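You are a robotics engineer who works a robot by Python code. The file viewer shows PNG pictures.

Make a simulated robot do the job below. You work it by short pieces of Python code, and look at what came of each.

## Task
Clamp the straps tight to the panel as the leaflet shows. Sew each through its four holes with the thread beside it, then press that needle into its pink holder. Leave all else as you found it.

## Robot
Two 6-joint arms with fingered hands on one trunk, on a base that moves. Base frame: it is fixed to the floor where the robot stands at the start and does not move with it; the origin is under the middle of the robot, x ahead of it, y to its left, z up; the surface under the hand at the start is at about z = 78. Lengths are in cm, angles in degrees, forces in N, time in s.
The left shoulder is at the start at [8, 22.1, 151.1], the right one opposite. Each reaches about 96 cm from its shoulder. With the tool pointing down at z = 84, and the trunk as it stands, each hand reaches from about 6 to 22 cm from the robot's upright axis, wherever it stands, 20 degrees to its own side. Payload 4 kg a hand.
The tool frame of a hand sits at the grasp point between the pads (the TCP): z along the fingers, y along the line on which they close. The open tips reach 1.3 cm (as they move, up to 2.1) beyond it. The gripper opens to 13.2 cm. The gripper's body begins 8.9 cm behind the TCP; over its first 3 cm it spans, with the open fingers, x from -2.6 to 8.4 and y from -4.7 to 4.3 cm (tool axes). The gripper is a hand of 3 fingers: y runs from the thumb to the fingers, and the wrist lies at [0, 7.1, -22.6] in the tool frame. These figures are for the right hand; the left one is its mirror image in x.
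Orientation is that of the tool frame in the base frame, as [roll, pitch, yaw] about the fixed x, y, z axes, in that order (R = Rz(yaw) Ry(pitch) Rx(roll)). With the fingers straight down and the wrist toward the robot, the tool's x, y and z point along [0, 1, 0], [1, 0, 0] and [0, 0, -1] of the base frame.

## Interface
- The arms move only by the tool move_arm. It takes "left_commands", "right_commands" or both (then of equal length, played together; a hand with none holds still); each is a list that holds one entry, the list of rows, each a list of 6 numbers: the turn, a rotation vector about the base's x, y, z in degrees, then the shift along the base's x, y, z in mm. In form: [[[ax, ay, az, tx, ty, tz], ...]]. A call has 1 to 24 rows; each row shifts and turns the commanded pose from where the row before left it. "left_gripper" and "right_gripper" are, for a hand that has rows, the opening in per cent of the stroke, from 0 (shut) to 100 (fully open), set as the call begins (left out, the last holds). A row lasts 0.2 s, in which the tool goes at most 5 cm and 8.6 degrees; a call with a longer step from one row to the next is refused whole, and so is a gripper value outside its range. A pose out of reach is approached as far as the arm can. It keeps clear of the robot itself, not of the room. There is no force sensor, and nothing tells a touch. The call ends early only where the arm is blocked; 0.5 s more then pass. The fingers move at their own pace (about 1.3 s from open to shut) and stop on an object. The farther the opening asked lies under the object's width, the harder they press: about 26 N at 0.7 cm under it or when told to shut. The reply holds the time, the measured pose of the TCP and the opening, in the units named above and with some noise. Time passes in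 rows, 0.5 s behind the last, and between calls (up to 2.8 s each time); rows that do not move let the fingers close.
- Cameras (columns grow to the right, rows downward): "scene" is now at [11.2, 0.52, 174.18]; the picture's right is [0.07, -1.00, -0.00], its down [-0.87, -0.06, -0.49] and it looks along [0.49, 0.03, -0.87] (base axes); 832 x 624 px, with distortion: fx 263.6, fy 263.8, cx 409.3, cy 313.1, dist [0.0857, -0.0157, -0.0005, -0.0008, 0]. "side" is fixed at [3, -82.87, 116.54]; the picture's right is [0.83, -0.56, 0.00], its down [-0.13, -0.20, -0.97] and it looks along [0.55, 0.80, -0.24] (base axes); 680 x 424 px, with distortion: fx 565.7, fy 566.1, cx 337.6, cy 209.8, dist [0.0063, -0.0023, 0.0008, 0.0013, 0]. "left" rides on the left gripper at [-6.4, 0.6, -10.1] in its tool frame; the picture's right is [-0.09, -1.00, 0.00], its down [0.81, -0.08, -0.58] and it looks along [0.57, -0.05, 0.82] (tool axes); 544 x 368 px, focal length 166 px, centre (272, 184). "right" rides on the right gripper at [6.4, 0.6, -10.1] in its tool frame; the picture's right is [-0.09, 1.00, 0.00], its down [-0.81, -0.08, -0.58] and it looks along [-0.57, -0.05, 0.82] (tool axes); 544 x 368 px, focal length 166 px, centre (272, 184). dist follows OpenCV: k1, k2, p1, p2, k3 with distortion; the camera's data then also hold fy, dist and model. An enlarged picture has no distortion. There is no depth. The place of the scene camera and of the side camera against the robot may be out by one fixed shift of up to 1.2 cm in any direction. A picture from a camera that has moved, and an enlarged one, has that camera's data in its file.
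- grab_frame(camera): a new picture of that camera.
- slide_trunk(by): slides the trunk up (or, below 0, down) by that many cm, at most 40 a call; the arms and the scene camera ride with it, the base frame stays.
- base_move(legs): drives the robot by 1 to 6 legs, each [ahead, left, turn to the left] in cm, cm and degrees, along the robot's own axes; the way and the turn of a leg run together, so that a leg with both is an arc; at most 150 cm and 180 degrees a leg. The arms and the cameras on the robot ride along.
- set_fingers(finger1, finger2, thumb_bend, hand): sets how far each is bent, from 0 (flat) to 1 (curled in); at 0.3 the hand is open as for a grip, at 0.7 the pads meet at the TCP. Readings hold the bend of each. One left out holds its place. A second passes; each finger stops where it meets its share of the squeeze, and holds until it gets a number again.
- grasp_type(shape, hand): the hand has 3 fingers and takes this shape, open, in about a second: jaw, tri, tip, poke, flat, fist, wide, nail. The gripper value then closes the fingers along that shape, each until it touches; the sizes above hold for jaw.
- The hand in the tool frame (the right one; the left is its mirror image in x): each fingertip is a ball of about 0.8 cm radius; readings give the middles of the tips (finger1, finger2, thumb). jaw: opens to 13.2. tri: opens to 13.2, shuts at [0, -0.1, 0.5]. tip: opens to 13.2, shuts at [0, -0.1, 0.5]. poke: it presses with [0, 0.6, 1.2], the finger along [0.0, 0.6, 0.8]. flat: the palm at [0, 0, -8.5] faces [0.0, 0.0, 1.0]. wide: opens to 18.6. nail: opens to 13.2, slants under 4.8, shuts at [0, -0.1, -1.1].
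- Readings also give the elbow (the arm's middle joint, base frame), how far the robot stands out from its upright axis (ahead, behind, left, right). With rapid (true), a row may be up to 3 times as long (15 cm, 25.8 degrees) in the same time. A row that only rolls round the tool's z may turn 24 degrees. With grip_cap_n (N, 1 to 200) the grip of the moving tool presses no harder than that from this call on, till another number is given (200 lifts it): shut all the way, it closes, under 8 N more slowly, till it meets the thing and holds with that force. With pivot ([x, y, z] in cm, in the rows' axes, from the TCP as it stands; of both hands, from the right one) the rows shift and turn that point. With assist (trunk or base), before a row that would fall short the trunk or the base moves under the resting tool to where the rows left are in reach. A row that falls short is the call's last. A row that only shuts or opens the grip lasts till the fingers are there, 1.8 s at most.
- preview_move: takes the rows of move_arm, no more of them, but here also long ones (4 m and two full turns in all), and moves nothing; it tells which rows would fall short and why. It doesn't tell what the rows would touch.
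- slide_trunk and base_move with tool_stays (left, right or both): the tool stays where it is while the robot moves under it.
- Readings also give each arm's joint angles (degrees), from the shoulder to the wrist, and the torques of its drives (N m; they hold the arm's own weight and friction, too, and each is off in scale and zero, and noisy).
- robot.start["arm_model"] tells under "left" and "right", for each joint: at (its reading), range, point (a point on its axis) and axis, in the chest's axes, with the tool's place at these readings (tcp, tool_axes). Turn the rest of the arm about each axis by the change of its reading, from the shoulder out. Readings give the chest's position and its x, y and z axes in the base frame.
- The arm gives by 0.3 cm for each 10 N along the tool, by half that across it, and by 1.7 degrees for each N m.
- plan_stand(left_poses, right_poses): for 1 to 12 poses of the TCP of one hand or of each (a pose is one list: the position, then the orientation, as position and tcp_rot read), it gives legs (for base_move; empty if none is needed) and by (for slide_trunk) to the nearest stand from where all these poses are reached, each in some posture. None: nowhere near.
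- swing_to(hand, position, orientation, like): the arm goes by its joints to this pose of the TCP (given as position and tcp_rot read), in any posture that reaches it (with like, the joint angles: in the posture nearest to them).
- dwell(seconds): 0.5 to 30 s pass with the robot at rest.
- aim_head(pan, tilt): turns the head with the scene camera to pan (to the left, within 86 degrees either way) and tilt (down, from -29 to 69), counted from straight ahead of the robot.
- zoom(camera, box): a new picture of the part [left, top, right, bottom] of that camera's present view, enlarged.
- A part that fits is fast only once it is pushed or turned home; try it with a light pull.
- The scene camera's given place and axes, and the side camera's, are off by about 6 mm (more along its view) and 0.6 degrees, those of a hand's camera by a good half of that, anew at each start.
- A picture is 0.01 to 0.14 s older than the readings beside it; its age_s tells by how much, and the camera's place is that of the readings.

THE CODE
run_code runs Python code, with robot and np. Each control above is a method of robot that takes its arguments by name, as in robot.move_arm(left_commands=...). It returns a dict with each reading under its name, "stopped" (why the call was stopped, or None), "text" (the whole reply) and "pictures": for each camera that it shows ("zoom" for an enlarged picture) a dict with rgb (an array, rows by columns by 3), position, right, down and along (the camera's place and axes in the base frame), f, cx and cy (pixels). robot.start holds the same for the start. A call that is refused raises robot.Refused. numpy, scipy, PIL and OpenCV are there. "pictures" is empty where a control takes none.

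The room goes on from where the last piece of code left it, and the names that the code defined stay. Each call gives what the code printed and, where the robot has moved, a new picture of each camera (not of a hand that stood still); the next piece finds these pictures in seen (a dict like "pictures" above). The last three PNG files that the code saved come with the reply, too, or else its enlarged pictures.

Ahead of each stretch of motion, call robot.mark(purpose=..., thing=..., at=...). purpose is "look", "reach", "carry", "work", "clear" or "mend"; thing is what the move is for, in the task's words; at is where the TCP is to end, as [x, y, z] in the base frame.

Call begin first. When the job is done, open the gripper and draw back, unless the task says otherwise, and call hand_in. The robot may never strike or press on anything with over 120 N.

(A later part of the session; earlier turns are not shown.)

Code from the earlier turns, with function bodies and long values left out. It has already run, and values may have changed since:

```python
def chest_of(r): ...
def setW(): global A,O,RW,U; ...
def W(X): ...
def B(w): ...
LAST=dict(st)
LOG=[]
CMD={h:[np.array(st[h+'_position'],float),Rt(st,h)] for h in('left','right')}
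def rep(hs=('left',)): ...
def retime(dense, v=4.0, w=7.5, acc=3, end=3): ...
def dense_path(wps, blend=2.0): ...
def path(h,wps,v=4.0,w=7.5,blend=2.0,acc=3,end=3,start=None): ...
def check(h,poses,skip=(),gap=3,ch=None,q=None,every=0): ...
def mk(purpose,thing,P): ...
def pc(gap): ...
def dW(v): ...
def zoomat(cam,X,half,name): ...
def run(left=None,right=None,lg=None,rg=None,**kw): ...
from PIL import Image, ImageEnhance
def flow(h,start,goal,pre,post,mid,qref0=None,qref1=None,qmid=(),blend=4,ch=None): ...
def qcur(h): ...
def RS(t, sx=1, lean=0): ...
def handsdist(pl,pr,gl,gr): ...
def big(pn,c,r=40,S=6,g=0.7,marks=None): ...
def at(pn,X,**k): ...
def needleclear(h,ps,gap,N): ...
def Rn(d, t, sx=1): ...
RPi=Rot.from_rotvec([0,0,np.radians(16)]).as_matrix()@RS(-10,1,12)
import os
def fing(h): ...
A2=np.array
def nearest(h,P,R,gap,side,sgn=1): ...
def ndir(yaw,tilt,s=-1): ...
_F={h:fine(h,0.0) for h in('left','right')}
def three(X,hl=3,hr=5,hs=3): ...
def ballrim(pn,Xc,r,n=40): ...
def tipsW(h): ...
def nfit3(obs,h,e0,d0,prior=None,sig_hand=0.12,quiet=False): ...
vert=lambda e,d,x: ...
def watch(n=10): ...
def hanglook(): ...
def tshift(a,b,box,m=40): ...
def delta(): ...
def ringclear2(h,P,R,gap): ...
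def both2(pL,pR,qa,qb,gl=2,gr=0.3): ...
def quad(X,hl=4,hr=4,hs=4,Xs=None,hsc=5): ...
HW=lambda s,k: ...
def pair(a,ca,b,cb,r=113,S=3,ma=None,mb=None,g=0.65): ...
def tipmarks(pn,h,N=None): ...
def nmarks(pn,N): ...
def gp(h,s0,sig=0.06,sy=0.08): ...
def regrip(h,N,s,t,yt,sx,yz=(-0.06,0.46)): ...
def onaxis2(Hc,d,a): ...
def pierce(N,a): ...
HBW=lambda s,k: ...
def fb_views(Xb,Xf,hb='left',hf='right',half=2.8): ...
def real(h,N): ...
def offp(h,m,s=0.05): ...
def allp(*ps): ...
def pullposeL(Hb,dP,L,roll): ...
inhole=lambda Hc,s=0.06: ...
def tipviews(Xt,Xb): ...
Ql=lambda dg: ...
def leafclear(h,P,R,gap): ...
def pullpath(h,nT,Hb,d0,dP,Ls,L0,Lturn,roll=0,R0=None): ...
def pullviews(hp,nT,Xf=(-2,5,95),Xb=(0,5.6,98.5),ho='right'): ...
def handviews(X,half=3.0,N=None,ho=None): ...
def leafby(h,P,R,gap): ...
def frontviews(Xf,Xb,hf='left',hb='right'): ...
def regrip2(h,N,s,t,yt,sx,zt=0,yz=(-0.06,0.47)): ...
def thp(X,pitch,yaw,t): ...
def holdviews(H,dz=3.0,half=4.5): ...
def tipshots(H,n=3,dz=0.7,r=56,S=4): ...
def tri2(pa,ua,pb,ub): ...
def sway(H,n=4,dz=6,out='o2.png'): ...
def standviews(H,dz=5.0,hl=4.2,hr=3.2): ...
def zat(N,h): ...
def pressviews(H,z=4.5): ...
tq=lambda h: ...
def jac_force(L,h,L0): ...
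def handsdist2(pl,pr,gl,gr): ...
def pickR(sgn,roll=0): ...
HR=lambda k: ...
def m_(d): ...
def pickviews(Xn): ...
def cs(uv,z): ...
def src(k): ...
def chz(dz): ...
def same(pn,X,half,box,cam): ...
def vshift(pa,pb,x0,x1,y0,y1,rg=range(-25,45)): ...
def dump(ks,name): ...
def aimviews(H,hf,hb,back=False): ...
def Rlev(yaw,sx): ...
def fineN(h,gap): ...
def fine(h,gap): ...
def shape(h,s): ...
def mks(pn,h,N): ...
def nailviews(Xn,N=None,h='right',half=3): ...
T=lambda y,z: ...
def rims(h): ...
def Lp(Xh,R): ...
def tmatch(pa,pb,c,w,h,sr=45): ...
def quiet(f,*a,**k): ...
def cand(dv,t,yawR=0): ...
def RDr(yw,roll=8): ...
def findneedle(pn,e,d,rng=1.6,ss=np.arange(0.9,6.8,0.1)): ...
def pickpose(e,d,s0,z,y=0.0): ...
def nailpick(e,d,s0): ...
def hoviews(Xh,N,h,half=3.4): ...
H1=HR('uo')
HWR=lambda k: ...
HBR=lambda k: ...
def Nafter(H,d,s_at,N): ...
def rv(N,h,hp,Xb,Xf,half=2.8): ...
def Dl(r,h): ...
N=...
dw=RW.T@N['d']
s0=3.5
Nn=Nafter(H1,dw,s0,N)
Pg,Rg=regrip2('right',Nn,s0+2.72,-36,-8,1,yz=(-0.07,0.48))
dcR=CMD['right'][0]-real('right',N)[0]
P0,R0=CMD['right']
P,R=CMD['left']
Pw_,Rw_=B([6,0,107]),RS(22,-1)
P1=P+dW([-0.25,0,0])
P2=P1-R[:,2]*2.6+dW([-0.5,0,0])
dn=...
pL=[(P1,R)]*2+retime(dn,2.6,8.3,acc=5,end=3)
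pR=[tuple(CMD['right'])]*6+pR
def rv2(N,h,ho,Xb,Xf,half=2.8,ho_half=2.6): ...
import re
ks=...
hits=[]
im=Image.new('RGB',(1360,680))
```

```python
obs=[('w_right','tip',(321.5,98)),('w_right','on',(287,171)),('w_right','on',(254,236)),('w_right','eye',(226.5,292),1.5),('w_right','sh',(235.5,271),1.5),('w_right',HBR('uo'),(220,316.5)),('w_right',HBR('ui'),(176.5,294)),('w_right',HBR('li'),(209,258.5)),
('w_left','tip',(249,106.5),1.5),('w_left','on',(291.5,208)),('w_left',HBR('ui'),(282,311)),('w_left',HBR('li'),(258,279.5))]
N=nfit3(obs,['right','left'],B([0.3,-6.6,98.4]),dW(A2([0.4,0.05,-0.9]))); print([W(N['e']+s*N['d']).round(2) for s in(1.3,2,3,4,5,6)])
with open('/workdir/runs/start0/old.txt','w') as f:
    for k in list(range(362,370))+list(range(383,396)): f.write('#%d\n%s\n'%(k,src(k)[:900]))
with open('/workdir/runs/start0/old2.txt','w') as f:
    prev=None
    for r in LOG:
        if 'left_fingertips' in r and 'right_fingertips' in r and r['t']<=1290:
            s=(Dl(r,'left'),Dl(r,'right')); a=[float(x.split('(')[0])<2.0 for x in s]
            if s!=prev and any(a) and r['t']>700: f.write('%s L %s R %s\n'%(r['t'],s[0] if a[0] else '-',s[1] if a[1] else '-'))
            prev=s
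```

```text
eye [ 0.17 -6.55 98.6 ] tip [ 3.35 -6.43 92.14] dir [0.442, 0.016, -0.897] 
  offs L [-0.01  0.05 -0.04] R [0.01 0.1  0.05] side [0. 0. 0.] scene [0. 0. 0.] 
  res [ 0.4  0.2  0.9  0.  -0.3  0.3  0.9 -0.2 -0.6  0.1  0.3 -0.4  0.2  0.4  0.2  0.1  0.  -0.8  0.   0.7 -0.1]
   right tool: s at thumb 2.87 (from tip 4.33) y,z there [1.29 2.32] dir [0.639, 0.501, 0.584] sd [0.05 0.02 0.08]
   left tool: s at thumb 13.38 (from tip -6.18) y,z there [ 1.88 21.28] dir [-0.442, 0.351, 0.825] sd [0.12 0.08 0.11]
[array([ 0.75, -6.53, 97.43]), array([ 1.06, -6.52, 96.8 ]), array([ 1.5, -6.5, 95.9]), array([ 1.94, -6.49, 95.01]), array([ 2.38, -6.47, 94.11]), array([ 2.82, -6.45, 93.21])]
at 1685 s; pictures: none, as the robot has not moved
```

View /workdir/runs/start0/old.txt

```text
     1	#362
     2	P,R=CMD['right']; g=(P+R@[0.03,0.40,-0.15],R)
     3	run(right=ease('right',g,(0.5,0.9,1.0,1.0)))
     4	run(right=[g],rg=0,grip_cap_n=2); print(LAST['t'],LAST['right_fingertips'],LAST['right_finger_gap'])
     5	Z('left',bl,'v_left'); Z('right',br,'v_right')
     6	#363
     7	P,R=CMD['right']
     8	run(right=[(P,R)],rg=pc(1.2)); r=robot.dwell(seconds=3.0); upd(r); print(LAST['right_fingertips'],LAST['right_finger_gap'])
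     9	Z('left',bl,'v_left'); Z('right',br,'v_right')
    10	four([big('v_right',(268,85)),big('v_right',(285,265)),big('v_left',(275,145),60,8),big('v_left',(245,215),60,8)])
    11	#364
    12	up_=('rim','right',(1.2,1.4,0.5)); lo_=('rim','right',(-1.2,1.4,0.5)); th_=('rim','right',(0,-1.45,0.41))
    13	obs=[('v_right','eye',(260.5,62.5),1.0),('v_right','sh',(264.3,93.3),1.0),('v_right','tip',(285.2,276),1.0),('v_right','on',(267.5,120)),('v_right','on',(279.5,228)),
    14	     ('v_left','eye',(287,133.5),1.5),('v_left','sh',(284.5,151),1.5),('v_left','on',(281.7,192)),
    15	     ('v_left',up_,(300,121),1.5),('v_left',up_,(320,129),1.5),('v_left',lo_,(294,173),1.5),('v_left',lo_,(312,181),1.5),
    16	     ('v_left',th_,(254,189),1.5),('v_left',th_,(228,199),1.5),('v_left',th_,(216,217),1.5),('v_left',th_,(276,197),1.5)]
    17	N=nfit2(obs,'right',N['e'],N['d'])
    18	#365
    19	P,R=CMD['right']; g=(P+R@[0,0.03,0.07],R)
    20	run(right=[g,g])
    21	run(right=[g],rg=0.5,grip_cap_n=3); print(LAST['t'],LAST['right_fingertips'],LAST['right_finger_gap'],LAST['right_bend'])
    22	r=robot.dwell(seconds=1.0); upd(r); print(LAST['t'],LAST['right_fingertips'],LAST['right_finger_gap'])
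    23	Z('left',bl,'v_left'); Z('right',br,'v_right')
    24	#366
    25	P,R=CMD['right']; g=(P+R@[-0.85,0,-0.03],R)
    26	run(right=[(P,R)]+ease('right',g),rg=pc(1.2)); r=robot.dwell(seconds=3.0); upd(r); print(LAST['right_fingertips'],LAST['right_finger_gap'],LAST['right_bend'])
    27	look3(W(N['e']+3.3*N['d']),4.9,('right',)); br=PICS['v_right']['box']; Z('left',bl,'v_left')
    28	four([at('v_right',N['e']+0.3*N['d']),at('v_right',N['e']+7.2*N['d']),big('v_left',(295,150),60,8),big('v_left',(245,225),60,8)])
    29	#367
    30	up_=('rim','right',(1.2,1.38,0.5)); lo_=('rim','right',(-1.2,1.38,0.5)); th_=('rim','right',(0,-1.43,0.41))
    31	obs=[('v_right','eye',(262.3,63),1.0),('v_right','sh',(266.5,95.5),1.0),('v_right','tip',(287.3,284.5),1.0),('v_right','on',(268,113)),('v_right','on',(283.5,248)),
    32	     ('v_left','eye',(290,133.5),1.5),('v_left','sh',(287.5,151.5),1.5),('v_left','on',(283.5,205)),
    33	     ('v_left',up_,(283.5,112),1.5),('v_left',up_,(300,141.5),1.5),('v_left',up_,(317,148),1.5),('v_left',lo_,(277,160),1.5),('v_left',lo_,(294,190),1.5),('v_left',lo_,(308,194),1.5),
    34	     ('v_left',th_,(254,202.5),1.5),('v_left',th_,(228,213),1.5),('v_left',th_,(217,232),1.5),('v_left',th_,(276,211),1.5)]
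    35	N=nfit2(obs,'right',N['e'],N['d'])
    36	#368
    37	ims=[]
    38	for b in (0.69,0.70):
    39	    r=robot.set_fingers(finger1=b,finger2=b,thumb_bend=b,hand='right'); upd(r); print(b,LAST['t'],LAST['right_fingertips'],LAST['right_bend'],LAST['right_finger_gap'],LAST['right_shape'])
    40	    Z('left',bl,'v_left'); Z('right',br,'v_right'); ims.append(np.hstack([PICS['v_left']['rgb'],PICS['v_right']['rgb']]))
    41	Image.fromarray(np.vstack(ims)).save('o1.png')
    42	#369
    43	P,R=CMD['right']; g=(P+R@[0,0.0,-0.02],R)
    44	run(right=[g],rg=pc(1.5)); r=robot.dwell(seconds=3.5); upd(r); print(LAST['right_fingertips'],LAST['right_finger_gap'],LAST['right_shape'])
    45	Z('left',bl,'v_left'); Z('right',br,'v_right'); im0=np.hstack([PICS['v_left']['rgb'],PICS['v_right']['rgb']])
    46	print('L thread',np.round(ridge('v_left',[20,120],[300,290],14),1).tolist(),'R',np.round(ridge('v_right',[10,50],[257,261],14),1).tolist())
    47	run(right=[g],rg=0,grip_cap_n=5); print(LAST['t'],LAST['right_fingertips'],LAST['right_finger_gap'])
    48	r=robot.dwell(seconds=1.0); upd(r); print(LAST['t'],LAST['right_fingertips'],LAST['right_finger_gap'])
    49	Z('left',bl,'v_left'); Z('right',br,'v_right'); Image.fromarray(np.vstack([im0,np.hstack([PICS['v_left']['rgb'],PICS['v_right']['rgb']])])).save('o1.png')
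    50	#383
    51	P,R=hand('right')
    52	X=P+R@np.array([0.3,0.0,0.5])
    53	zoomat('right',X,2.6,'v_right'); zoomat('left',X,2.0,'v_left'); zoomat('right',P+R@np.array([-3.0,0.0,0.5]),2.6,'v_r2')
    54	ims=[enh(n,[0,0,544,368],2,g=0.7,name='tmp_.png') for n in('v_right','v_left','v_r2')]
    55	os.remove('tmp_.png')
    56	for i,im in enumerate(ims): im.save(f'o{i+1}.png')
    57	#384
    58	from scipy.ndimage import map_coordinates, gaussian_filter
    59	def edgepts(pn,c,r,a0,a1,n=14,w=6):
    60	    a=np.asarray(PICS[pn]['rgb']).astype(float); ch=gaussian_filter(a[...,2]-a[...,0],0.7); out=[]
    61	    for t in np.radians(np.linspace(a0,a1,n)):
    62	        s=np.arange(r-w,r+w,0.1); d=np.array([np.cos(t),np.sin(t)]); q=np.array(c)+s[:,None]*d
    63	        v=map_coordinates(ch,[q[:,1],q[:,0]],order=3); g=-np.gradient(v); out.append(q[g.argmax()])
    64	    return np.array(out)
    65	def circ(pts):
    66	    A_=np.c_[2*pts,np.ones(len(pts))]; x=np.linalg.lstsq(A_,(pts**2).sum(1),rcond=None)[0]; r=np.sqrt(x[2]+x[0]**2+x[1]**2); return x[:2],r,np.std(np.linalg.norm(pts-x[:2],axis=1))
    67	EP={}
    68	EP['l1']=edgepts('v_left',h2(622,237),36,140,200,w=4)
    69	EP['l2']=edgepts('v_left',h2(613,338),34,85,170)
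    70	EP['lt']=edgepts('v_left',h2(470,528),38,205,350)
    71	EP['r1']=edgepts('v_right',h2(745,245),52,120,235,w=9)
    72	EP['r2']=edgepts('v_right',h2
    73	#385
    74	def sf(h,a,b,c):
    75	    r=robot.set_fingers(finger1=a,finger2=b,thumb_bend=c,hand=h); upd(r); f=np.array(r[h+'_fingertips'])
    76	    print('t',r['t'],r[h+'_bend'],f.tolist(),'D %.2f'%((f[0,1]+f[1,1])/2-f[2,1])); return r
    77	mk('reach','left needle',CMD['right'][0])
    78	sf('right',0.675,0.675,0.70)
    79	raw=burst('left',bx,(190,90,350,303),n=24,size=(240,320),cols=6)
    80	#386
    81	def track(n,show=None):
    82	    out=[]
    83	    for i in range(n):
    84	        a8=robot.zoom(camera='left',box=[float(b) for b in bx])['pictures']['zoom']['rgb']; a=a8.astype(float)
    85	        o=np.clip(a[...,0]-a[...,2]-90,0,None)[110:220,200:340]
    86	        rows=np.where(o.sum(1)>20)[0]
    87	        r0=rows.max(); w=o[max(r0-10,0):r0-2].sum(0); out.append((200+(w*np.arange(140)).sum()/max(w.sum(),1),110+r0))
    88	    Image.fromarray(a8).crop((150,60,390,300)).resize((600,600),Image.BICUBIC).save('o1.png')
    89	    tr=np.array(out); print(tr[:,0].round(1).tolist()); print(tr[:,1].astype(int).tolist()); return tr
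    90	tr=track(60)
    91	#387
    92	def track(n,show=None):
    93	    out=[]
    94	    for i in range(n):
    95	        a8=robot.zoom(camera='left',box=[float(b) for b in bx])['pictures']['zoom']['rgb']; a=a8.astype(float)
    96	        o=np.clip(a[...,0]-a[...,2]-90,0,None)[110:195,225:340]
    97	        rows=np.where(o.sum(1)>20)[0]
    98	        r0=rows.max(); w=o[max(r0-10,0):r0-2].sum(0); out.append((225+(w*np.arange(115)).sum()/max(w.sum(),1),110+r0))
    99	    Image.fromarray(a8).crop((150,60,390,300)).resize((600,600),Image.BICUBIC).save('o1.png')
   100	    tr=np.array(out); print(tr[:,0].round(1).tolist()); print(tr[:,1].astype(int).tolist()); return tr
   101	tr=track(60)
   102	#388
   103	r=robot.set_fingers(finger1=0.703,finger2=0.703,hand='right'); upd(r); f=np.array(r['right_fingertips']); print(r['t'],f.tolist(),'D %.2f'%((f[0,1]+f[1,1])/2-f[2,1]))
   104	raw=burst('left',bx,(190,90,350,303),n=18,size=(240,320),cols=6,out='o2.png')
   105	tr=track(40)
   106	#389
   107	r=robot.set_fingers(finger1=0.665,finger2=0.665,hand='right'); upd(r); print(r['t'],r['right_fingertips'])
   108	tr=track(70)
   109	#390
   110	r=robot.set_fingers(finger1=0.717,finger2=0.717,hand='right'); upd(r); f=np.array(r['right_fingertips']); print(r['t'],f.tolist(),'D %.2f'%((f[0,1]+f[1,1])/2-f[2,1]))
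   111	raw=burst('left',bx,(190,90,350,303),n=12,size=(240,320),cols=6,out='o2.png')
   112	tr=track(40)
   113	#391
   114	r=robot.set_fingers(thumb_bend=0.62,hand='right'); upd(r); print(r['t'],r['right_fingertips'])
   115	tr=track(80)
   116	#392
   117	for i,(n,bx_) in enumerate((('p_s',[230,120,480,290]),('p_l2',[190,50,380,270]),('m_s',[230,330,450,424]))):
   118	    print(n,PICS[n]['rgb'].shape)
   119	    enh(n,bx_,5,g=0.6,name=f'o{i+1}.png')
   120	#393
   121	a=enh('p_l',[250,60,330,140],6,g=0.8,name='tmp_.png'); b=enh('nR_s',[500,260,600,340],6,g=0.8,name='tmp_.png')
   122	im=Image.new('RGB',(1100,960)); im.paste(a,(0,0)); im.paste(b,(490,0))
   123	c=enh('nL_s',[0,0,680,423],1,g=0.8,name='tmp_.png'); im.paste(c,(0,490)); os.remove('tmp_.png')
   124	im.save('o1.png')
   125	print(W(C('nR_s')['position']))
   126	#394
   127	P,R=CMD['right']
   128	run(right=[(P+R@np.array([0,-0.02,0.10]),R)],rg=pc(1.3))
   129	print(LAST['right_fingertips']); rep(('right',))
   130	tr=track(50)
   131	a=Image.fromarray(robot.zoom(camera='left',box=[float(b) for b in bx])['pictures']['zoom']['rgb']).resize((1088,736),Image.BICUBIC); a.save('o1.png')
   132	#395
   133	r=robot.dwell(seconds=2.0); upd(r)
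   134	def fing(h):
   135	    f=np.array(LAST[h+'_fingertips']); D=(f[0,1]+f[1,1])/2-f[2,1]; print(h,'t',LAST['t'],f.tolist(),'D %.2f'%D); return D
   136	run(right=[tuple(CMD['right'])],rg=0,grip_cap_n=5); fing('right')
   137	raw=burst('left',bx,(190,90,350,303),n=12,size=(240,320),cols=6,out='o2.png')
   138	tr=track(30)
   139	
```

View /workdir/runs/start0/old2.txt

```text
     1	711.8 L - R 0.84(0.38,0.27,-0.52)
     2	714.0 L - R 0.54(0.27,0.11,-0.35)
     3	722.1 L 0.76(0.36,0.27,-0.44) R 0.54(0.27,0.11,-0.35)
     4	730.1 L - R 0.54(0.27,0.11,-0.35)
     5	732.5 L 1.08(0.66,0.48,-0.51) R 0.54(0.27,0.11,-0.35)
     6	738.9 L 1.08(0.66,0.48,-0.51) R -
     7	744.8 L 1.08(0.66,0.48,-0.51) R -
     8	749.3 L 0.95(0.49,0.43,-0.49) R -
     9	766.4 L - R 0.93(0.47,0.39,-0.50)
    10	769.4 L - R 0.52(0.25,0.20,-0.29)
    11	776.2 L 0.69(0.48,0.16,-0.37) R 0.52(0.25,0.20,-0.29)
    12	780.6 L 0.60(0.30,0.16,-0.37) R 0.52(0.25,0.20,-0.29)
    13	787.4 L 0.60(0.30,0.16,-0.37) R -
    14	791.0 L 0.60(0.30,0.16,-0.37) R -
    15	796.3 L 0.60(0.30,0.16,-0.37) R 1.02(0.54,0.39,-0.55)
    16	800.6 L 0.60(0.30,0.16,-0.37) R -
    17	805.3 L 0.60(0.30,0.16,-0.37) R 0.93(0.48,0.62,-0.38)
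    18	811.7 L 0.60(0.30,0.16,-0.37) R -
    19	816.1 L 0.60(0.30,0.16,-0.37) R -
    20	817.5 L 0.60(0.30,0.16,-0.37) R 1.73(0.84,0.85,-0.88)
    21	821.6 L 0.60(0.30,0.16,-0.37) R -
    22	825.2 L 0.60(0.30,0.16,-0.37) R -
    23	826.2 L 0.60(0.30,0.16,-0.37) R 0.93(0.48,0.38,-0.50)
    24	827.3 L 0.60(0.30,0.16,-0.37) R 0.88(0.48,0.28,-0.50)
    25	847.7 L 0.60(0.30,0.16,-0.37) R -
    26	850.5 L 0.60(0.30,0.16,-0.37) R -
    27	872.6 L 0.60(0.30,0.16,-0.37) R 1.73(0.88,0.89,-0.84)
    28	883.0 L 0.60(0.30,0.16,-0.37) R -
    29	893.3 L 0.60(0.30,0.16,-0.37) R 1.53(0.68,0.70,-0.84)
    30	903.0 L 0.60(0.30,0.16,-0.37) R -
    31	913.5 L 0.60(0.30,0.16,-0.37) R -
    32	916.3 L 0.60(0.30,0.16,-0.37) R -
    33	917.6 L 0.60(0.30,0.16,-0.37) R 1.46(0.52,0.61,-0.89)
    34	924.5 L - R 1.46(0.52,0.61,-0.89)
    35	932.0 L - R 1.46(0.52,0.61,-0.89)
    36	943.2 L 1.21(1.04,0.35,-0.51) R 1.56(0.52,0.81,-0.89)
    37	945.8 L 0.61(0.47,0.28,-0.24) R -
    38	948.7 L 0.61(0.47,0.28,-0.24) R 1.69(0.71,0.55,-1.06)
    39	952.1 L - R 1.45(0.71,0.55,-0.82)
    40	966.6 L 1.51(0.84,0.70,-0.74) R 1.45(0.71,0.55,-0.82)
    41	970.4 L 1.47(0.84,0.62,-0.74) R -
    42	983.2 L 1.51(0.84,0.71,-0.74) R -
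    43	990.2 L 1.47(0.80,0.66,-0.74) R -
    44	993.9 L 0.97(0.56,0.46,-0.46) R -
    45	1029.8 L 0.66(0.35,0.31,-0.33) R -
    46	1040.1 L 0.66(0.35,0.31,-0.33) R 0.98(0.45,0.36,-0.58)
    47	1040.7 L 0.66(0.35,0.31,-0.33) R 0.94(0.45,0.28,-0.58)
    48	1042.8 L 0.66(0.35,0.31,-0.33) R -
    49	1052.8 L 0.66(0.35,0.31,-0.33) R 0.90(0.31,0.45,-0.52)
    50	1057.6 L 0.66(0.35,0.31,-0.33) R -
    51	1064.7 L 0.66(0.35,0.31,-0.33) R -
    52	1067.3 L 0.66(0.35,0.31,-0.33) R 0.83(0.41,0.36,-0.45)
    53	1072.1 L 0.66(0.35,0.31,-0.33) R -
    54	1080.8 L 0.66(0.35,0.31,-0.33) R 1.21(0.62,0.51,-0.64)
    55	1083.1 L 0.66(0.35,0.31,-0.33) R -
    56	1090.1 L 0.66(0.35,0.31,-0.33) R -
    57	1093.1 L 0.66(0.35,0.31,-0.33) R 1.15(0.62,0.50,-0.59)
    58	1094.6 L 0.66(0.35,0.31,-0.33) R 1.08(0.62,0.50,-0.52)
    59	1103.2 L - R 1.08(0.62,0.50,-0.52)
    60	1107.1 L 1.55(0.74,0.76,-0.80) R 1.17(0.62,0.50,-0.61)
    61	1111.6 L 1.55(0.74,0.76,-0.80) R -
    62	1113.8 L 1.55(0.74,0.76,-0.80) R 1.75(0.77,0.66,-1.03)
    63	1114.4 L 1.51(0.65,0.76,-0.80) R 1.60(0.73,0.62,-0.93)
    64	1116.7 L - R 1.50(0.73,0.62,-0.83)
    65	1121.9 L - R 1.23(0.58,0.54,-0.67)
    66	1132.9 L 0.91(0.50,0.35,-0.48) R 1.04(0.59,0.54,-0.48)
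    67	1133.5 L 0.68(0.33,0.35,-0.34) R 1.16(0.51,0.54,-0.63)
    68	1135.4 L - R 1.00(0.51,0.54,-0.48)
    69	1139.1 L - R 1.00(0.51,0.54,-0.48)
    70	1140.7 L - R 0.94(0.51,0.42,-0.48)
    71	1145.5 L - R 0.94(0.51,0.42,-0.48)
    72	1147.7 L 1.44(0.65,0.58,-0.82) R 0.94(0.51,0.42,-0.48)
    73	1152.8 L 1.48(0.74,0.58,-0.82) R -
    74	1156.8 L 1.48(0.74,0.58,-0.82) R -
    75	1168.3 L 1.02(0.36,0.41,-0.63) R -
    76	1171.9 L 0.88(0.36,0.41,-0.49) R -
    77	1178.7 L 0.88(0.36,0.41,-0.49) R 1.65(0.76,0.62,-0.96)
    78	1182.2 L - R 1.53(0.72,0.66,-0.84)
    79	1200.5 L - R 1.52(0.69,0.66,-0.84)
    80	1203.5 L - R 1.48(0.69,0.66,-0.80)
    81	1205.6 L 1.48(0.58,0.55,-0.91) R 1.53(0.65,0.80,-0.80)
    82	1209.8 L 1.42(0.47,0.55,-0.91) R -
    83	1214.1 L 1.44(0.50,0.55,-0.91) R -
    84	1215.5 L 1.44(0.50,0.55,-0.91) R -
    85	1216.7 L 1.02(0.38,0.35,-0.66) R 0.94(0.43,0.29,-0.58)
    86	1236.2 L 1.02(0.38,0.35,-0.66) R 0.84(0.26,0.27,-0.58)
    87	1251.6 L - R 1.60(0.71,0.62,-0.93)
    88	1267.4 L - R 0.62(0.22,0.21,-0.41)
    89	1271.3 L - R 0.60(0.22,0.21,-0.39)
    90	1276.6 L - R 0.56(0.22,0.21,-0.35)
    91	
```

```python
ks=[k for k in range(250,620) if re.search(r'grip_cap_n=(1[0-9]|8|9)\b',src(k)) and 'g=0' in src(k)]; print(ks)
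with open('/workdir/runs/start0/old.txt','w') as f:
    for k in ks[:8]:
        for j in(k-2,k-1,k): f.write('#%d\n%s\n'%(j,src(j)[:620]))
X,r,t=_F['right']; print([(tt,np.round(x,1).tolist(),float(rr)) for x,rr,tt in zip(X,r,t) if tt in('thumb','hub')][:40])
```

```text
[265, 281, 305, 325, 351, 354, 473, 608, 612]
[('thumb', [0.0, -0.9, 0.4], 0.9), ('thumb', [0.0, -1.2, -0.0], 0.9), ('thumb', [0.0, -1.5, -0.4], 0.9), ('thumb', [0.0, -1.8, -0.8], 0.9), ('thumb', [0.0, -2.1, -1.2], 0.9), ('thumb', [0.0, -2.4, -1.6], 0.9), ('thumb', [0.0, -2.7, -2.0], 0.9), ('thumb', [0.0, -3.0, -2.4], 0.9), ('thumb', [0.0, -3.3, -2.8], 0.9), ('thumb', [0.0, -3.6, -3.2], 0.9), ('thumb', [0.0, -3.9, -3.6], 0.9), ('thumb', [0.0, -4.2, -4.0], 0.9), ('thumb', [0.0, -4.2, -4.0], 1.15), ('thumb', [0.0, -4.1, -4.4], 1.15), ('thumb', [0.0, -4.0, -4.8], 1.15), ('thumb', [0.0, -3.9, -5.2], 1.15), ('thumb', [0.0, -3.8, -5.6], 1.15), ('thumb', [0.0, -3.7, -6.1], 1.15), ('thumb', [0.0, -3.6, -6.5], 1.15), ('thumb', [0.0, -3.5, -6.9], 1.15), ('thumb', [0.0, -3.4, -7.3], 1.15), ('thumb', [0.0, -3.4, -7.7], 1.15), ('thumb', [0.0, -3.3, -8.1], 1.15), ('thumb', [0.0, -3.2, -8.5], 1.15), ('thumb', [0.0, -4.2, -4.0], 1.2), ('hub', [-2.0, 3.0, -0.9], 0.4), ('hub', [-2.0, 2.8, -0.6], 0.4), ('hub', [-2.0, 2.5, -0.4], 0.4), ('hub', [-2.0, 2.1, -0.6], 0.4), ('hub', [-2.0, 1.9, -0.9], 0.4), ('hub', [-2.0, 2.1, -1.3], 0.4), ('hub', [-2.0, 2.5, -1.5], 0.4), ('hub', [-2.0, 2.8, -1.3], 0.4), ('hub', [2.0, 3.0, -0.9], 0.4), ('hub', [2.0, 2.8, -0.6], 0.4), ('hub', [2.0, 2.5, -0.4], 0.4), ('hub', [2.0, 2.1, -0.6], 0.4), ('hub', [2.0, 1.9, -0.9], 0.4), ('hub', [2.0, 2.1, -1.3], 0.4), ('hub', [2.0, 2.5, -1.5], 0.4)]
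at 1685 s; pictures: none, as the robot has not moved
```

View /workdir/runs/start0/old.txt

```text
     1	#263
     2	zc=89.6; a_=np.interp(zc,TH[::-1,2],TH[::-1,0]); u_=np.interp(zc,TH[::-1,2],TH[::-1,1])
     3	Pt=B([a_,u_,zc])-R@[0,-0.1,0.38]+dc
     4	b0=cp(-5.2); ps=path('left',[b0,(Pt-R[:,2]*0.9,R),(Pt,R)],v=1.3,blend=0.4,acc=2,end=2)
     5	fcheck('left',ps[2:],2.0); print([W(p[0]) for p in ps])
     6	mk('mend','left thread',Pt)
     7	run(left=ps); rep()
     8	zoomat('side',B([-3.8,7.3,90]),4,'w_side'); Z('left',[212,100,342,220],'w_left')
     9	enh('w_side',[200,60,500,400],3,g=0.5,name='o1.png',marks=mk_); os.remove('w_side.png')
    10	#264
    11	zoomat('side',B([-3.8,7.3,90]),4,'w_side'); Z('left',[212,100,342,220],'w_left')
    12	camshift('w_left',[([-3.52,*PIN['L'][0][1:]],(346,106.5)),([-3.72,*PIN['L'][1][1:]],(309,277))],sig=0.1)
    13	ps_=ridge('w_side',[150,180,205,300,330],[342,339,337,323,319],4); pl_=ridge('w_left',[20,100,140,170,200,235,270,300,335],[307,300,295,289,280,269,257,246,236],5)
    14	TH=poly3('w_side',ps_,'w_left',pl_); Pm,Rm=hand('left'); print([(Rm.T@(B(w)-Pm)).round(2) for w in TH]); os.remove('w_side.png'); os.remove('w_left.png')
    15	#265
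    16	P,R=CMD['left']
    17	run(left=[(P-R[:,2]*0.07,R)],lg=0,grip_cap_n=10); rep(); print(LAST['left_fingertips'])
    18	Z('left',[212,100,342,220],'w_left0')
    19	mk('mend','left needle',P+dW([-4.1,0.5,0.6]))
    20	run(left=shift('left',[-4.1,0.5,0.6],(0.15,0.4,0.62,0.8,0.93,1.0))); rep()
    21	Z('left',[212,100,342,220],'w_left'); Z('right',[222,112,332,218],'v_right')
    22	#279
    23	mk('mend','left thread',Pt)
    24	run(left=psL,right=psR,lg=pc(1.6),rg=pc(2.9)); rep(('left','right'))
    25	zoomat('side',B([-2.8,9.4,84]),3.5,'w_side'); Z('left',[212,100,342,220],'w_left'); Z('right',[222,60,372,218],'v_right')
    26	#280
    27	zoomat('side',B([-2.8,9.4,84]),3.5,'w_side'); Z('left',[212,100,342,220],'w_left')
    28	camshift('w_left',[([-3.55,*PIN['L'][1][1:]],(418.5,41.5)),([-6.6,10.05,81.67],(305.5,348))],sig=0.1)
    29	ps_=ridge('w_side',[130,160,190,280,310,340],[379,367,351,302,286,277],5); pl_=ridge('w_left',[20,60,100,140,180,220,250,280,305],[280,277,274,269,264,258,254,252,256],5)
    30	TH=poly3('w_side',ps_,'w_left',pl_)
    31	Pm,Rm=hand('left'); dc=CMD['left'][0]-Pm; R=CMD['left'][1]
    32	TT=np.array([Rm.T@(B(w)-Pm) for w in TH]); print(TT)
    33	y0,z0=np.interp(0,TT[:,0],TT[:,1]),np.interp(0,TT[:,0],TT[:,2]); print(y0,z0)
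    34	Pt=CMD['left'][0]+R@[0,y0+0.1,z0-0.4];
    35	#281
    36	run(left=ease('left',(Pt,R))); run(left=[(Pt,R)],lg=0,grip_cap_n=10); rep(); print(LAST['left_fingertips'])
    37	Z('left',[212,100,342,220],'w_left0')
    38	H0=np.array([-1,6.8,99.1])
    39	def pol(r,ang,u): 
    40	    rr=np.sqrt(r*r-(u-H0[1])**2); return np.array([H0[0]-rr*np.sin(np.radians(ang)),u,H0[2]-rr*np.cos(np.radians(ang))])
    41	def tp(r,ang,u,pit,yaw=15):
    42	    Rr=Rfy(pit,yaw); return B(pol(r,ang,u))-Rr@[0,-0.1,0.4]+dc,Rr
    43	wps=[tp(15.9,25,8.6,22),tp(17.5,45,7,35),tp(26,62,7,48)]
    44	ps=path('left',wps,v=2.2,w=6,blend=3,acc=2,end=3); check('left',ps,gap=0); fcheck('left',ps,0)
    45	check('left',[tp(31.5,65,7,50)],gap=0,q=qs_for('left',*ps[-1]
    46	#303
    47	mk('mend','left thread',Pp)
    48	r=robot.grasp_type(shape='jaw',hand='right'); upd(r)
    49	run(left=pL,right=pR,lg=pc(2.4),rg=pc(2.9)); rep(('left','right'))
    50	look3([-3.5,7.2,92],7,('side','left')); zoomat('right',B([1.8,6.5,96]),4.5,'v_right')
    51	print(inspect.getsource(ridge),inspect.getsource(poly3),inspect.getsource(tmask))
    52	#304
    53	pa=ridge('v_side',[60,120,160,200,240,280,320,360,400],[376,356,344,337,333,329,324,318,312],6)
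    54	pb=ridge('v_left',[5,60,100,140,180,220,260,300,330,364],[282,279,278,278,280,282,285,287,290,296],6)
    55	TH=poly3('v_side',pa,'v_left',pb)
    56	Pg,Rg=threadpose(89.8,RP); print(W(Pg),RW.T@Rg[:,0]); fcheck('left',[(Pg,Rg)],2.0); print(b1('left',W(Pg),Rg,chest_of(LAST),qcur('left')))
    57	#305
    58	mk('mend','left thread',Pg)
    59	pL=retime(line(tuple(CMD['left']),(Pg,Rg)),1.6,5)
    60	run(left=pL,lg=pc(2.0))
    61	run(left=[(Pg,Rg)],lg=0,grip_cap_n=12); print(LAST['left_fingertips'])
    62	Hf=np.array([-1.0,6.73,99.2]); X0=W(Pg+Rg@[0,-0.1,0.38]); r0=np.linalg.norm(X0-Hf); th0=np.degrees(np.arctan2(Hf[0]-X0[0],Hf[2]-X0[2])); print(r0,th0)
    63	def frontpose(r,th,u=6.9):
    64	    d=np.array([-np.sin(np.radians(th)),0,-np.cos(np.radians(th))]); X=Hf+r*d; X[1]=u
    65	    R=align(Rg[:,0],dW(d))@Rg; return B(X)-R@[0,-0.1,0.38],R
    66	ps=[frontpose(r0+dr,th) for dr,th in ((0.05,th0+3),(0.15,th0+8),(0.35,th0+13),(0.6,th0+17),(0.85,th0+20),(1.1,th0+21),(1.3
    67	#323
    68	RLm=Rup(50); PLm=B([3.5,21.0,106.0])
    69	dL=flow('left',(P,R),(PLm,RLm),-R[:,2]*3.0+dW([-0.5,0,0]),dW([-0.2,0.5,-0.5]),[B([4,19,101])],qref1=[12,7,98,55,-30,-140])
    70	pL=retime(dL,3.5,8.3); qL=check('left',pL,gap=2.0)
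    71	mk('mend','left thread',PPi)
    72	run(left=pL,right=pR,lg=pc(2.2),rg=pc(1.8)); rep(('left','right'))
    73	look3([1.2,6.6,96.8],3.4,('left','right'))
    74	#324
    75	c=C('v_right'); lms=[(np.r_[-0.2,HB['L','uo']],(235,334)),(np.r_[-0.2,HB['L','li']],(339,279)),(np.r_[-0.2,HB['L','ui']],(332,355)),(np.r_[2.0,8,94.4],(232,65))]
    76	f=lambda x:np.r_[np.concatenate([proj(c,B(w)-x)-uv for w,uv in lms]),x/0.12]; r=least_squares(f,np.zeros(3)); off=r.x; print('off',RW.T@off,r.fun.round(1))
    77	pa=ridge('v_right',[320,280,240,200,160,120,80,40],[233,241,251,262,273,284,296,305],7)
    78	n=dW([4.6,0,2.25]); n/=np.linalg.norm(n); c2=dict(c); c2['position']=c['position']+off
    79	TH=np.array([W(onplane(c2,p,B([2.05,6.6,94.48]),n)) for p in pa]); print(TH.round(2))
    80	zc=96.15; Xp=np.array([np.interp(zc,TH[::
    81	#325
    82	mk('mend','left thread',PPi)
    83	run(right=ease('right',(PPi,RPi)))
    84	run(right=[(PPi,RPi)],rg=0,grip_cap_n=12); rep(('right',)); print(LAST['right_fingertips'])
    85	zoomat('right',B([1.2,6.6,96.8]),3.4,'v_r2')
    86	g=(PPi+dW([1.6,0.2,3.6]),RPi); ps=path('right',[(PPi+dW([0.9,0,1.0]),RPi),g],v=1.0,blend=0.5); fcheck('right',ps,0.0)
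    87	run(right=ps); rep(('right',)); print(LAST['right_fingertips'])
    88	look3([2.2,6.6,98],4.5,('left','right'))
    89	#349
    90	ch=chest_of(LAST); up=np.array([0,0,8.0]); ch2=(ch[0]-up,ch[1])
    91	RLw=Rfy(6,42); PLw=B([-0.6,18.6,89.8])
    92	print(best('left',W(PLw),RLw,ch2),best('left',W(PLw+RLw[:,2]*6.5),RLw,ch2),fclear('left',PLw+RLw[:,2]*6.5,RLw,2.2))
    93	P,R=CMD['left']
    94	dL=flow('left',(P,R),(PLw+up,RLw),-R[:,2]*5.0+dW([-1.2,0,0]),dW([0.3,0.3,0.6]),[B([3.5,17,101])],qref1=[14,10,80,90,-95,5])
    95	pL=retime(dL,3.5,8.3); qL=check('left',pL,gap=2.2,every=3); fcheck('left',pL,2.2)
    96	zc=96.1; Xp=f3(zc); PPi=B(Xp)-RPi@[-0.62,-0.05,0.5]; Pst=PPi+dW([0.6,0,2.0]); print(Xp,fclear('right',PPi,RPi,1.8))
    97	Pr,Rr=CMD['right']; pR=path('right',[(B([-4.6,2.5,109]),Rr),(B(
    98	#350
    99	print(inspect.getsource(_clear0))
   100	mk('mend','left thread',PPi)
   101	run(left=pL,right=pR,lg=pc(2.2),rg=pc(1.8))
   102	trunk(-8.0); rep(('left','right'))
   103	look3([1.4,6.8,96.8],3.4,('right',))
   104	#351
   105	c=C('v_right'); lms=[(np.r_[-0.2,HB['L','uo']],(244,343)),(np.r_[-0.2,HB['L','li']],(344,286)),(np.r_[-0.2,HB['L','lo']],(256,268)),(np.r_[2.0,8,94.4],(238,72))]
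   106	f=lambda x:np.r_[np.concatenate([proj(c,B(w)-x)-uv for w,uv in lms]),x/0.12]; r=least_squares(f,np.zeros(3)); off=r.x; print('off',RW.T@off,r.fun.round(1))
   107	pa=ridge('v_right',[260,220,190,160,130],[258,267,273,279,284],7); c2=dict(c); c2['position']=c['position']+off
   108	n=dW([1.05,0,0.42]); n/=np.linalg.norm(n); T_=np.array([W(onplane(c2,p,B([1.5,6.8,96.1]),n)) for p in pa]); print(T_.round(2))
   109	zc=96.15; Xp=np.array([np.interp(zc,T_[::-1,2],T_[::-1,0]),np.i
   110	#352
   111	Z('right',[240,0,420,150],'v_right')
   112	pa=ridge('v_left',[5,40,80,120,150,175,200,218],[303,296,288,280,273,265,258,252],7)
   113	pb=ridge('v_scene',[230,250,270,290,305,320],[380,386,391,396,400,405],6)
   114	print(pb)
   115	TH=poly3('v_left',pa,'v_scene',pb)
   116	#353
   117	print('shelf corner',W(onz(C('v_right'),(272,218),93.0)),'leaflet corner',W(onz(C('v_right'),(330,246),93.3)))
   118	BOX['shelf']=((7.2,25),(-35,12.6),(91.5,93))
   119	pb=ridge('v_right',[345,300,252,213,180,145,100,55],[185,205,228,245,258,272,282,292],7)
   120	TH=poly3('v_left',pa,'v_right',pb)
   121	Pg,Rg=threadpose(89.6,RLw); print(W(Pg),RW.T@Rg[:,0],RW.T@Rg[:,2],b1('left',W(Pg),Rg,chest_of(LAST),qcur('left')),fclear('left',Pg,Rg,2.2,skip=('leaflet',)))
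   122	#354
   123	X=Pg+Rg@[0,-0.1,0.38]; Rg=lerp((Pg,RLw),(Pg,Rg),0.6)[1]; Pg=X-Rg@[0,-0.08,0.42]+(CMD['left'][0]-hand('left')[0])
   124	print(RW.T@Rg[:,2],b1('left',W(Pg),Rg,chest_of(LAST),qcur('left')),fclear('left',Pg,Rg,2.2,n=4)[0:4])
   125	pL=path('left',[(Pg-Rg[:,2]*2.5,Rg),(Pg,Rg)],v=1.8,w=5,blend=1); check('left',pL,gap=2.2)
   126	mk('mend','left thread',Pg)
   127	run(left=pL)
   128	run(left=[(Pg,Rg)],lg=0,grip_cap_n=12); rep(); print(LAST['left_fingertips'])
   129	look3([6,13.9,90.5],4.5,('left',))
   130	#471
   131	dn=flow('right',tuple(CMD['right']),(Pw,Rg0),dW([0,-1.5,6]),-Rg0[:,2]*1.0+[0,0,1.5],[B([3,-1,113]),B([-9,-6,113]),B([-14.5,-6,100])],qref1=[-12,1,57,102,-71,-34],qmid=[A2([-8,12,85,72,-88,60.])],blend=6)
   132	pR=retime(dn,3.6,7.5); q=check('right',pR,gap=1.5,every=3); fcheck('right',pR,1.5); print(len(up),len(pR)); print([ringclear('right',P,R,1.5)[0] for P,R in pR])
   133	both(up,pR,gl=0.3,gr=1.5)
   134	
   135	#472
   136	dn=flow('right',tuple(CMD['right']),(Pw,Rg0),dW([0,-1.5,6]),-Rg0[:,2]*1.0+[0,0,1.5],[B([3,-1,113]),B([-8,-8,113]),B([-14.5,-7.5,100])],qref1=[-12,1,57,102,-71,-34],qmid=[A2([-8,12,85,72,-88,60.])],blend=6)
   137	pR=retime(dn,3.6,7.5); q=check('right',pR,gap=1.5); print([ringclear('right',P,R,1.5)[0] for P,R in pR])
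   138	pL=[(Pp2,Rp)]*4+up
   139	both(pL,pR,gl=0.3,gr=1.5)
   140	
   141	#473
   142	run(left=pin); rep(('left',))
   143	mk('mend','left needle',pL[-1][0])
   144	run(left=pL,right=pR,lg=0,grip_cap_n=12); rep(('left','right')); fing('left')
   145	zoomat('side',B([-7.5,3.5,92]),17,'v_side'); zoomat('left',B([-7.5,3.5,86]),7,'v_left'); zoomat('right',B([-7.5,3.5,86]),7,'v_right'); zoomat('scene',B([-7.5,3.5,86]),6,'v_scene')
   146	for n in('v_left','v_side','v_scene','v_right'): os.remove(n+'.png')
   147	sheet(['v_side','v_left','v_right','v_scene'],'o1.png')
   148	
   149	#606
   150	for yw,t in((-8,70),(-15,70),(-22,70),(-22,60)):
   151	    R_=RW@Rn(-ndir(yw,0),t,1); print(yw,t,b1('left',[-15,25,96],R_,ch,qcur('left')))
   152	RLw=RW@Rn(-ndir(-18,0),68,1)
   153	pL=path('left',[(P-R[:,2]*4,R),(PLw,RLw)],v=3,w=6); check('left',pL,gap=1.6); both2(pL,pR,qcur('left'),qcur('right'),1.6,1.8)
   154	mk('mend','left thread',Pp); run(left=pL,right=pR,lg=pc(1.6),rg=pc(1.8),grip_cap_n=12); rep(('left','right'))
   155	zoomat('right',B(Xp),3,'v_right'); zoomat('left',B(Xp),3,'v_left'); zoomat('side',B(Xp),3,'v_side'); zoomat('scene',B(Xp),3,'v_scene')
   156	for n in('v_left','v_right','v_side','v_scene'): os.remove(n+'.png')
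   157	pair('v_left',(27
   158	#607
   159	T2=poly3('v_left',[(180,194),(220,187.5),(265,181.3),(330,170.5),(360,163.5)],'v_right',[(275.3,20),(275.3,75),(274,150),(274.3,210),(272,260),(272,295),(272,360)])
   160	P,R=hand('right'); print([(R.T@(B(t)-P)).round(2).tolist() for t in T2])
   161	zc=83.0; Xp=A2([np.interp(zc,T2[::-1,2],T2[::-1,k]) for k in range(3)]); print(Xp)
   162	dcR=CMD['right'][0]-hand('right')[0]; Rp=RupR(14,15); Pp=B(Xp)-Rp@[0,-0.1,0.36]; print(fclear('right',Pp,Rp,1.8,n=5),[(Rp.T@(B(t)-Pp)).round(2).tolist() for t in T2])
   163	#608
   164	Rp=RupR(14,12); Pp=B(Xp+[0,0,0.1])-Rp@[0,-0.08,0.38]; print(fclear('right',Pp,Rp,1.8,n=3))
   165	run(right=ease('right',(Pp+dcR,Rp))); run(right=[tuple(CMD['right'])],rg=0,grip_cap_n=12); fing('right'); rep(('right',))
   166	zoomat('right',B(Xp),4,'v_right'); zoomat('left',B(Xp),3,'v_left'); os.remove('v_left.png'); os.remove('v_right.png'); pair('v_left',(272,184),'v_right',(272,184))
   167	
```

```python
def postclear(h,P,R,gap):
    X,r,t=fine(h,gap); Xw=W(P+X@R.T); r=np.where(A2(t)=='hub',0.35,np.where(r==0.85,0.8,r)); lo,hi=A2([-0.2,-8,80]),A2([2,-4,94.4])
    d=np.linalg.norm(np.maximum(0,np.maximum(lo-Xw,Xw-hi)),axis=1)-r; i=d.argmin(); return round(float(d[i]),2),t[i]
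ch=chest_of(LAST); out=[]
for t in(-10,-20,-30,-40):
  for yaw,tilt in((0,0),(6,0),(6,-10),(12,-10),(0,-10),(6,-20)):
    for s in(2.5,2.8,3.1):
        R=RW@Rn(ndir(yaw,tilt,1),t,1); P=N['e']+s*N['d']-R@[-0.62,-0.05,0.48]; dT=R.T@N['d']; n=A2([1.2,-1.1,-0.1]); n/=np.linalg.norm(n)
        c=[nearest('right',P,R,1.35,1,-1)[0],nearest('right',P,R,-0.8,1,-1)[0],postclear('right',P,R,1.35)[0],postclear('right',P,R,-0.8)[0],ringclear2('right',P,R,1.35)[1][0]+0.2,leafclear('right',P,R,1.35)[0]]
        out.append((round(min(c),2),t,yaw,tilt,s,round(float(dT@n),2),c))
for o in sorted(out,reverse=True)[:14]: print(o)
print(RW.T@RPi)
```

```text
(0.33, -10, 12, -10, 2.8, 0.24, [0.51, 0.33, 0.49, 0.67, 1.55, 1.8])
(0.28, -10, 6, 0, 2.8, 0.15, [0.39, 0.28, 0.44, 0.63, 0.33, 4.0])
(0.27, -10, 6, -10, 2.8, 0.27, [0.35, 0.27, 0.49, 0.67, 1.3699999999999999, 1.9])
(0.26, -20, 12, -10, 2.8, 0.15, [0.46, 0.31, 0.26, 0.63, 2.24, 1.2])
(0.26, -20, 6, -10, 2.8, 0.18, [0.3, 0.26, 0.26, 0.63, 2.5300000000000002, 1.5])
(0.22, -10, 12, -10, 3.1, 0.24, [0.65, 0.46, 0.22, 0.4, 1.42, 1.6])
(0.22, -10, 6, -10, 3.1, 0.27, [0.48, 0.4, 0.22, 0.4, 1.21, 1.7])
(0.22, -10, 0, -10, 3.1, 0.3, [0.32, 0.35, 0.22, 0.4, 1.02, 1.9])
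(0.21, -20, 6, 0, 2.8, 0.05, [0.38, 0.28, 0.21, 0.58, 0.95, 3.7])
(0.19, -10, 12, -10, 2.5, 0.24, [0.38, 0.19, 0.76, 0.85, 1.72, 2.1])
(0.19, -10, 0, -10, 2.8, 0.3, [0.19, 0.22, 0.49, 0.67, 1.2, 2.2])
(0.18, -10, 0, 0, 2.8, 0.18, [0.18, 0.18, 0.44, 0.63, 0.33, 4.1])
(0.18, -20, 12, -10, 2.5, 0.15, [0.32, 0.18, 0.53, 0.79, 2.12, 1.4])
(0.18, -20, 0, 0, 2.8, 0.08, [0.18, 0.18, 0.21, 0.58, 0.79, 4.0])
[[ 0.93  0.27 -0.25]
 [ 0.3  -0.95  0.11]
 [-0.2  -0.17 -0.96]]
at 1685 s; pictures: none, as the robot has not moved
```

```python
dcR=CMD['right'][0]-real('right',N)[0]; print(RW.T@dcR)
Rp=RW@Rn(ndir(6,-5,1),-19,1); Xp=N['e']+2.75*N['d']; Pp=Xp-Rp@[-0.62,-0.05,0.48]+dcR
pR=path('right',[(Pp-Rp[:,2]*1.8+dW([0.3,0,0]),Rp),(Pp,Rp)],v=0.7,w=5,blend=0.6,acc=2,end=4); print(needleclear('right',pR,1.35,N)); print([nearest('right',p-dcR,r,1.35,1,-1)[0] for p,r in pR],postclear('right',Pp-dcR,Rp,1.35))
Xg=B(A2([-0.2,-6.4,99.2])+8.6*A2([0.72,0,0.69])); Pq=Pp+(Xg-Xp); pull=path('right',[(Pp+dW([1.3,0,1.2]),Rp),(Pq,Rp)],v=1.5,blend=1,acc=3,end=3); check('right',pR+pull,gap=0,skip=('gR','pan','sR')); print([leafclear('right',p,r,0)[0] for p,r in pull],len(pull))
PLw,RLw=B([5.5,5.5,108]),RS(30,-1); pL=path('left',[(PLw,RLw)],v=1.2,w=3); check('left',pL,gap=1.4); print(handsdist((PLw,RLw),(Pq,Rp),1.4,0))
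assert min(x[0] for x in needleclear('right',pR,1.35,N))>0.05 and handsdist((PLw,RLw),(Pq,Rp),1.4,0)[0]>1
mk('mend','right needle',Pp); run(left=pL,right=pR,lg=pc(1.4)); rep(('right',))
zoomat('right',Xp,3,'p_right'); os.remove('p_right.png')
run(right=[(Pp,Rp)],rg=0,grip_cap_n=5); fing('right')
mk('mend','right thread',Pq); run(right=pull); fing('right'); rep(('right','left'))
zoomat('right',B([3,-6.4,100]),7,'w_right'); zoomat('left',B([3,-6.4,99]),7,'w_left'); os.remove('w_left.png'); os.remove('w_right.png')
im=Image.new('RGB',(1360,680)); im.paste(big('w_left',(272,184),r=170,S=2,g=0.7),(0,0)); im.paste(big('w_right',(272,184),r=170,S=2,g=0.7),(680,0)); im.save('o2.png'); big('p_right',(272,184),r=113,S=3).save('o1.png')
```

```text
[-0.16 -0.21  0.29]
[(0.43, 'fing'), (0.61, 'fing'), (0.78, 'fing'), (0.97, 'fing'), (0.98, 'thumb'), (0.75, 'thumb'), (0.64, 'thumb'), (0.61, 'thumb'), (0.61, 'thumb')]
[0.22, 0.37, 0.69, 0.86, 0.92, 0.75, 0.45, 0.36, 0.32] (0.3, 'fing')
right 20 rows; ikerr 0.0 joint margin (np.float64(12.2), 19, array([  -1.,   44.,   58.,   61., -103.,  102.])) max step 16 end q [  -1.   44.   58.   61. -103.  102.] 
   clear [(0.5, 'leaflet', 'cam', 9), (0.9, 'postR', 'tip', 8), (1.6, 'redR', 'tip', 8), (7.5, 'shelf', 'tip', 15)]
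[1.3, 1.6, 2.1, 2.6, 2.8, 3.0, 3.1, 3.3, 3.5, 3.6, 3.6] 11
left 7 rows; ikerr 0.0 joint margin (np.float64(18.7), 6, array([  1.,  36.,  72.,  71., -96., 106.])) max step 2 end q [  1.  36.  72.  71. -96. 106.] 
   clear [(4.0, 'sL', 'tip', 4), (5.0, 'leaflet', 'cam', 0), (6.1, 'sR', 'tip', 0), (6.4, 'pan', 'tip', 1)]
(np.float64(5.8), 'thumb', 'thumb')
right t 1687.6 W [ 2.1  -6.67 96.62] meas-cmd [ 0.2   0.18 -0.18] [-0.1 -0.1 -0.1] gap 1.36 q [ -1.  33.  62.  59. -99.  96.]
right t 1690.1 [[1.22, 0.37, 0.49], [-1.18, 0.11, 0.31], [0.05, -0.33, 0.26]] D 0.57
Traceback (most recent call last):
  File "code752", line 10, in <module>
    mk('mend','right thread',Pq); run(right=pull); fing('right'); rep(('right','left'))
                                  ~~~^^^^^^^^^^^^
  File "code60", line 15, in run
    r=robot.move_arm(**a)
Refused: row 1 steps farther than a row can; nothing moved
at 1690 s; pictures: scene, right, left, side, 3964_zoom.png
```

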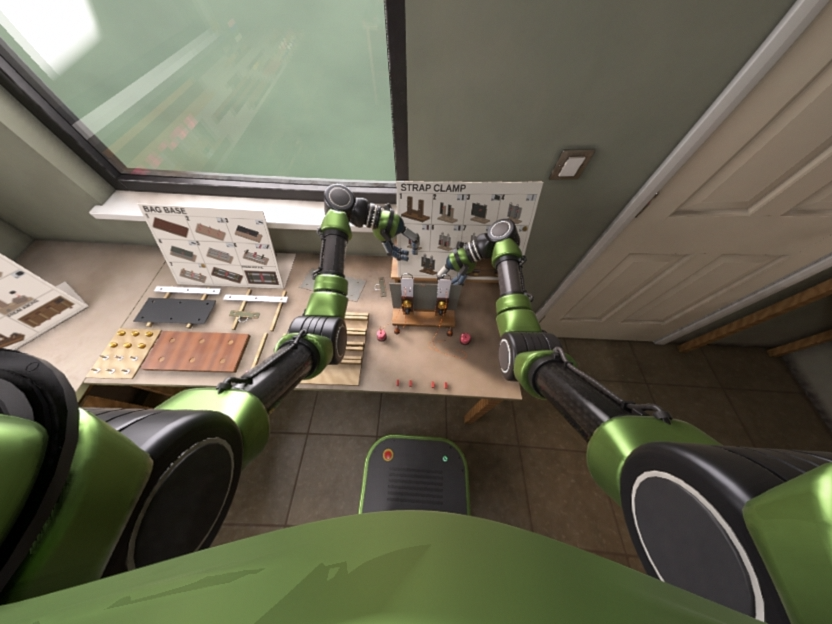

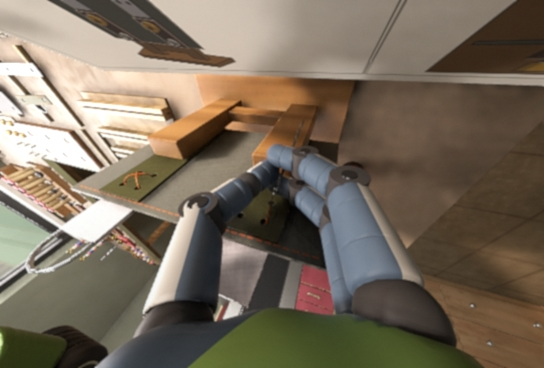

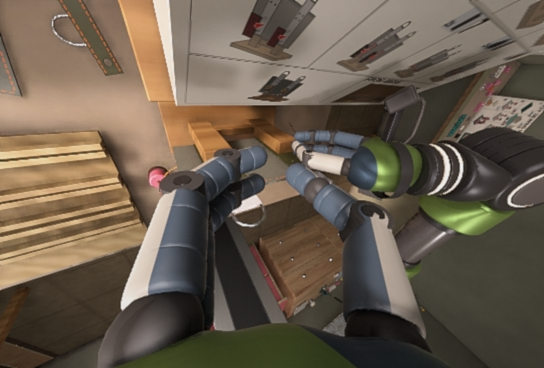

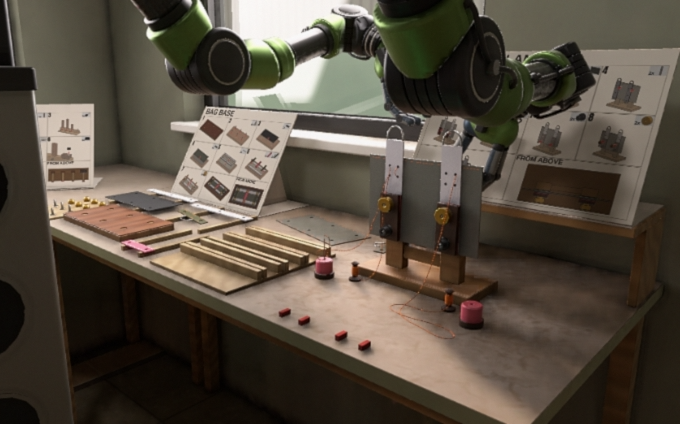

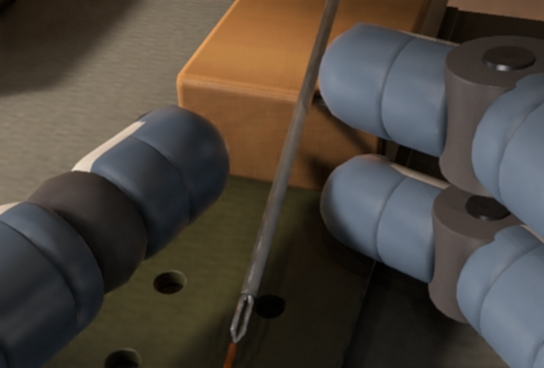

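```python
zoomat('right',Xp,3,'p_right'); os.remove('p_right.png')
pull=path('right',[(Pp+dW([1.3,0,1.2]),Rp),(Pq,Rp)],v=1.5,blend=1,acc=3,end=3); check('right',pull,gap=0,skip=('gR','pan','sR'))
mk('mend','right thread',Pq); run(right=pull); fing('right'); rep(('right','left'))
zoomat('right',B([3,-6.4,100]),7,'w_right'); zoomat('left',B([3,-6.4,99]),7,'w_left'); os.remove('w_left.png'); os.remove('w_right.png')
im=Image.new('RGB',(1360,680)); im.paste(big('w_left',(272,184),r=170,S=2,g=0.7),(0,0)); im.paste(big('w_right',(272,184),r=170,S=2,g=0.7),(680,0)); im.save('o2.png'); big('p_right',(272,184),r=113,S=3,g=0.7).save('o1.png')
```

```text
right 9 rows; ikerr 0.0 joint margin (np.float64(12.2), 8, array([  -1.,   44.,   58.,   61., -103.,  102.])) max step 1 end q [  -1.   44.   58.   61. -103.  102.] 
   clear [(1.3, 'postR', 'tip', 0), (1.7, 'leaflet', 'cam', 1), (2.1, 'redR', 'tip', 0), (7.2, 'shelf', 'tip', 4)]
right t 1695.6 [[1.22, 0.37, 0.49], [-1.17, -0.01, 0.39], [0.05, -0.33, 0.26]] D 0.51
right t 1695.6 W [  6.7   -6.67 105.46] meas-cmd [ 0.2   0.07 -0.34] [-0.1 -0.  -0.1] gap 0.0 q [  -1.   43.   60.   61. -103.  103.]
left t 1695.6 W [  5.65   5.35 108.12] meas-cmd [ 0.15 -0.15  0.12] [-0.   0.   0.1] gap 1.34 q [  0.  35.  73.  71. -96. 107.]
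at 1696 s; pictures: scene, right, side, o2.png, o1.png
```

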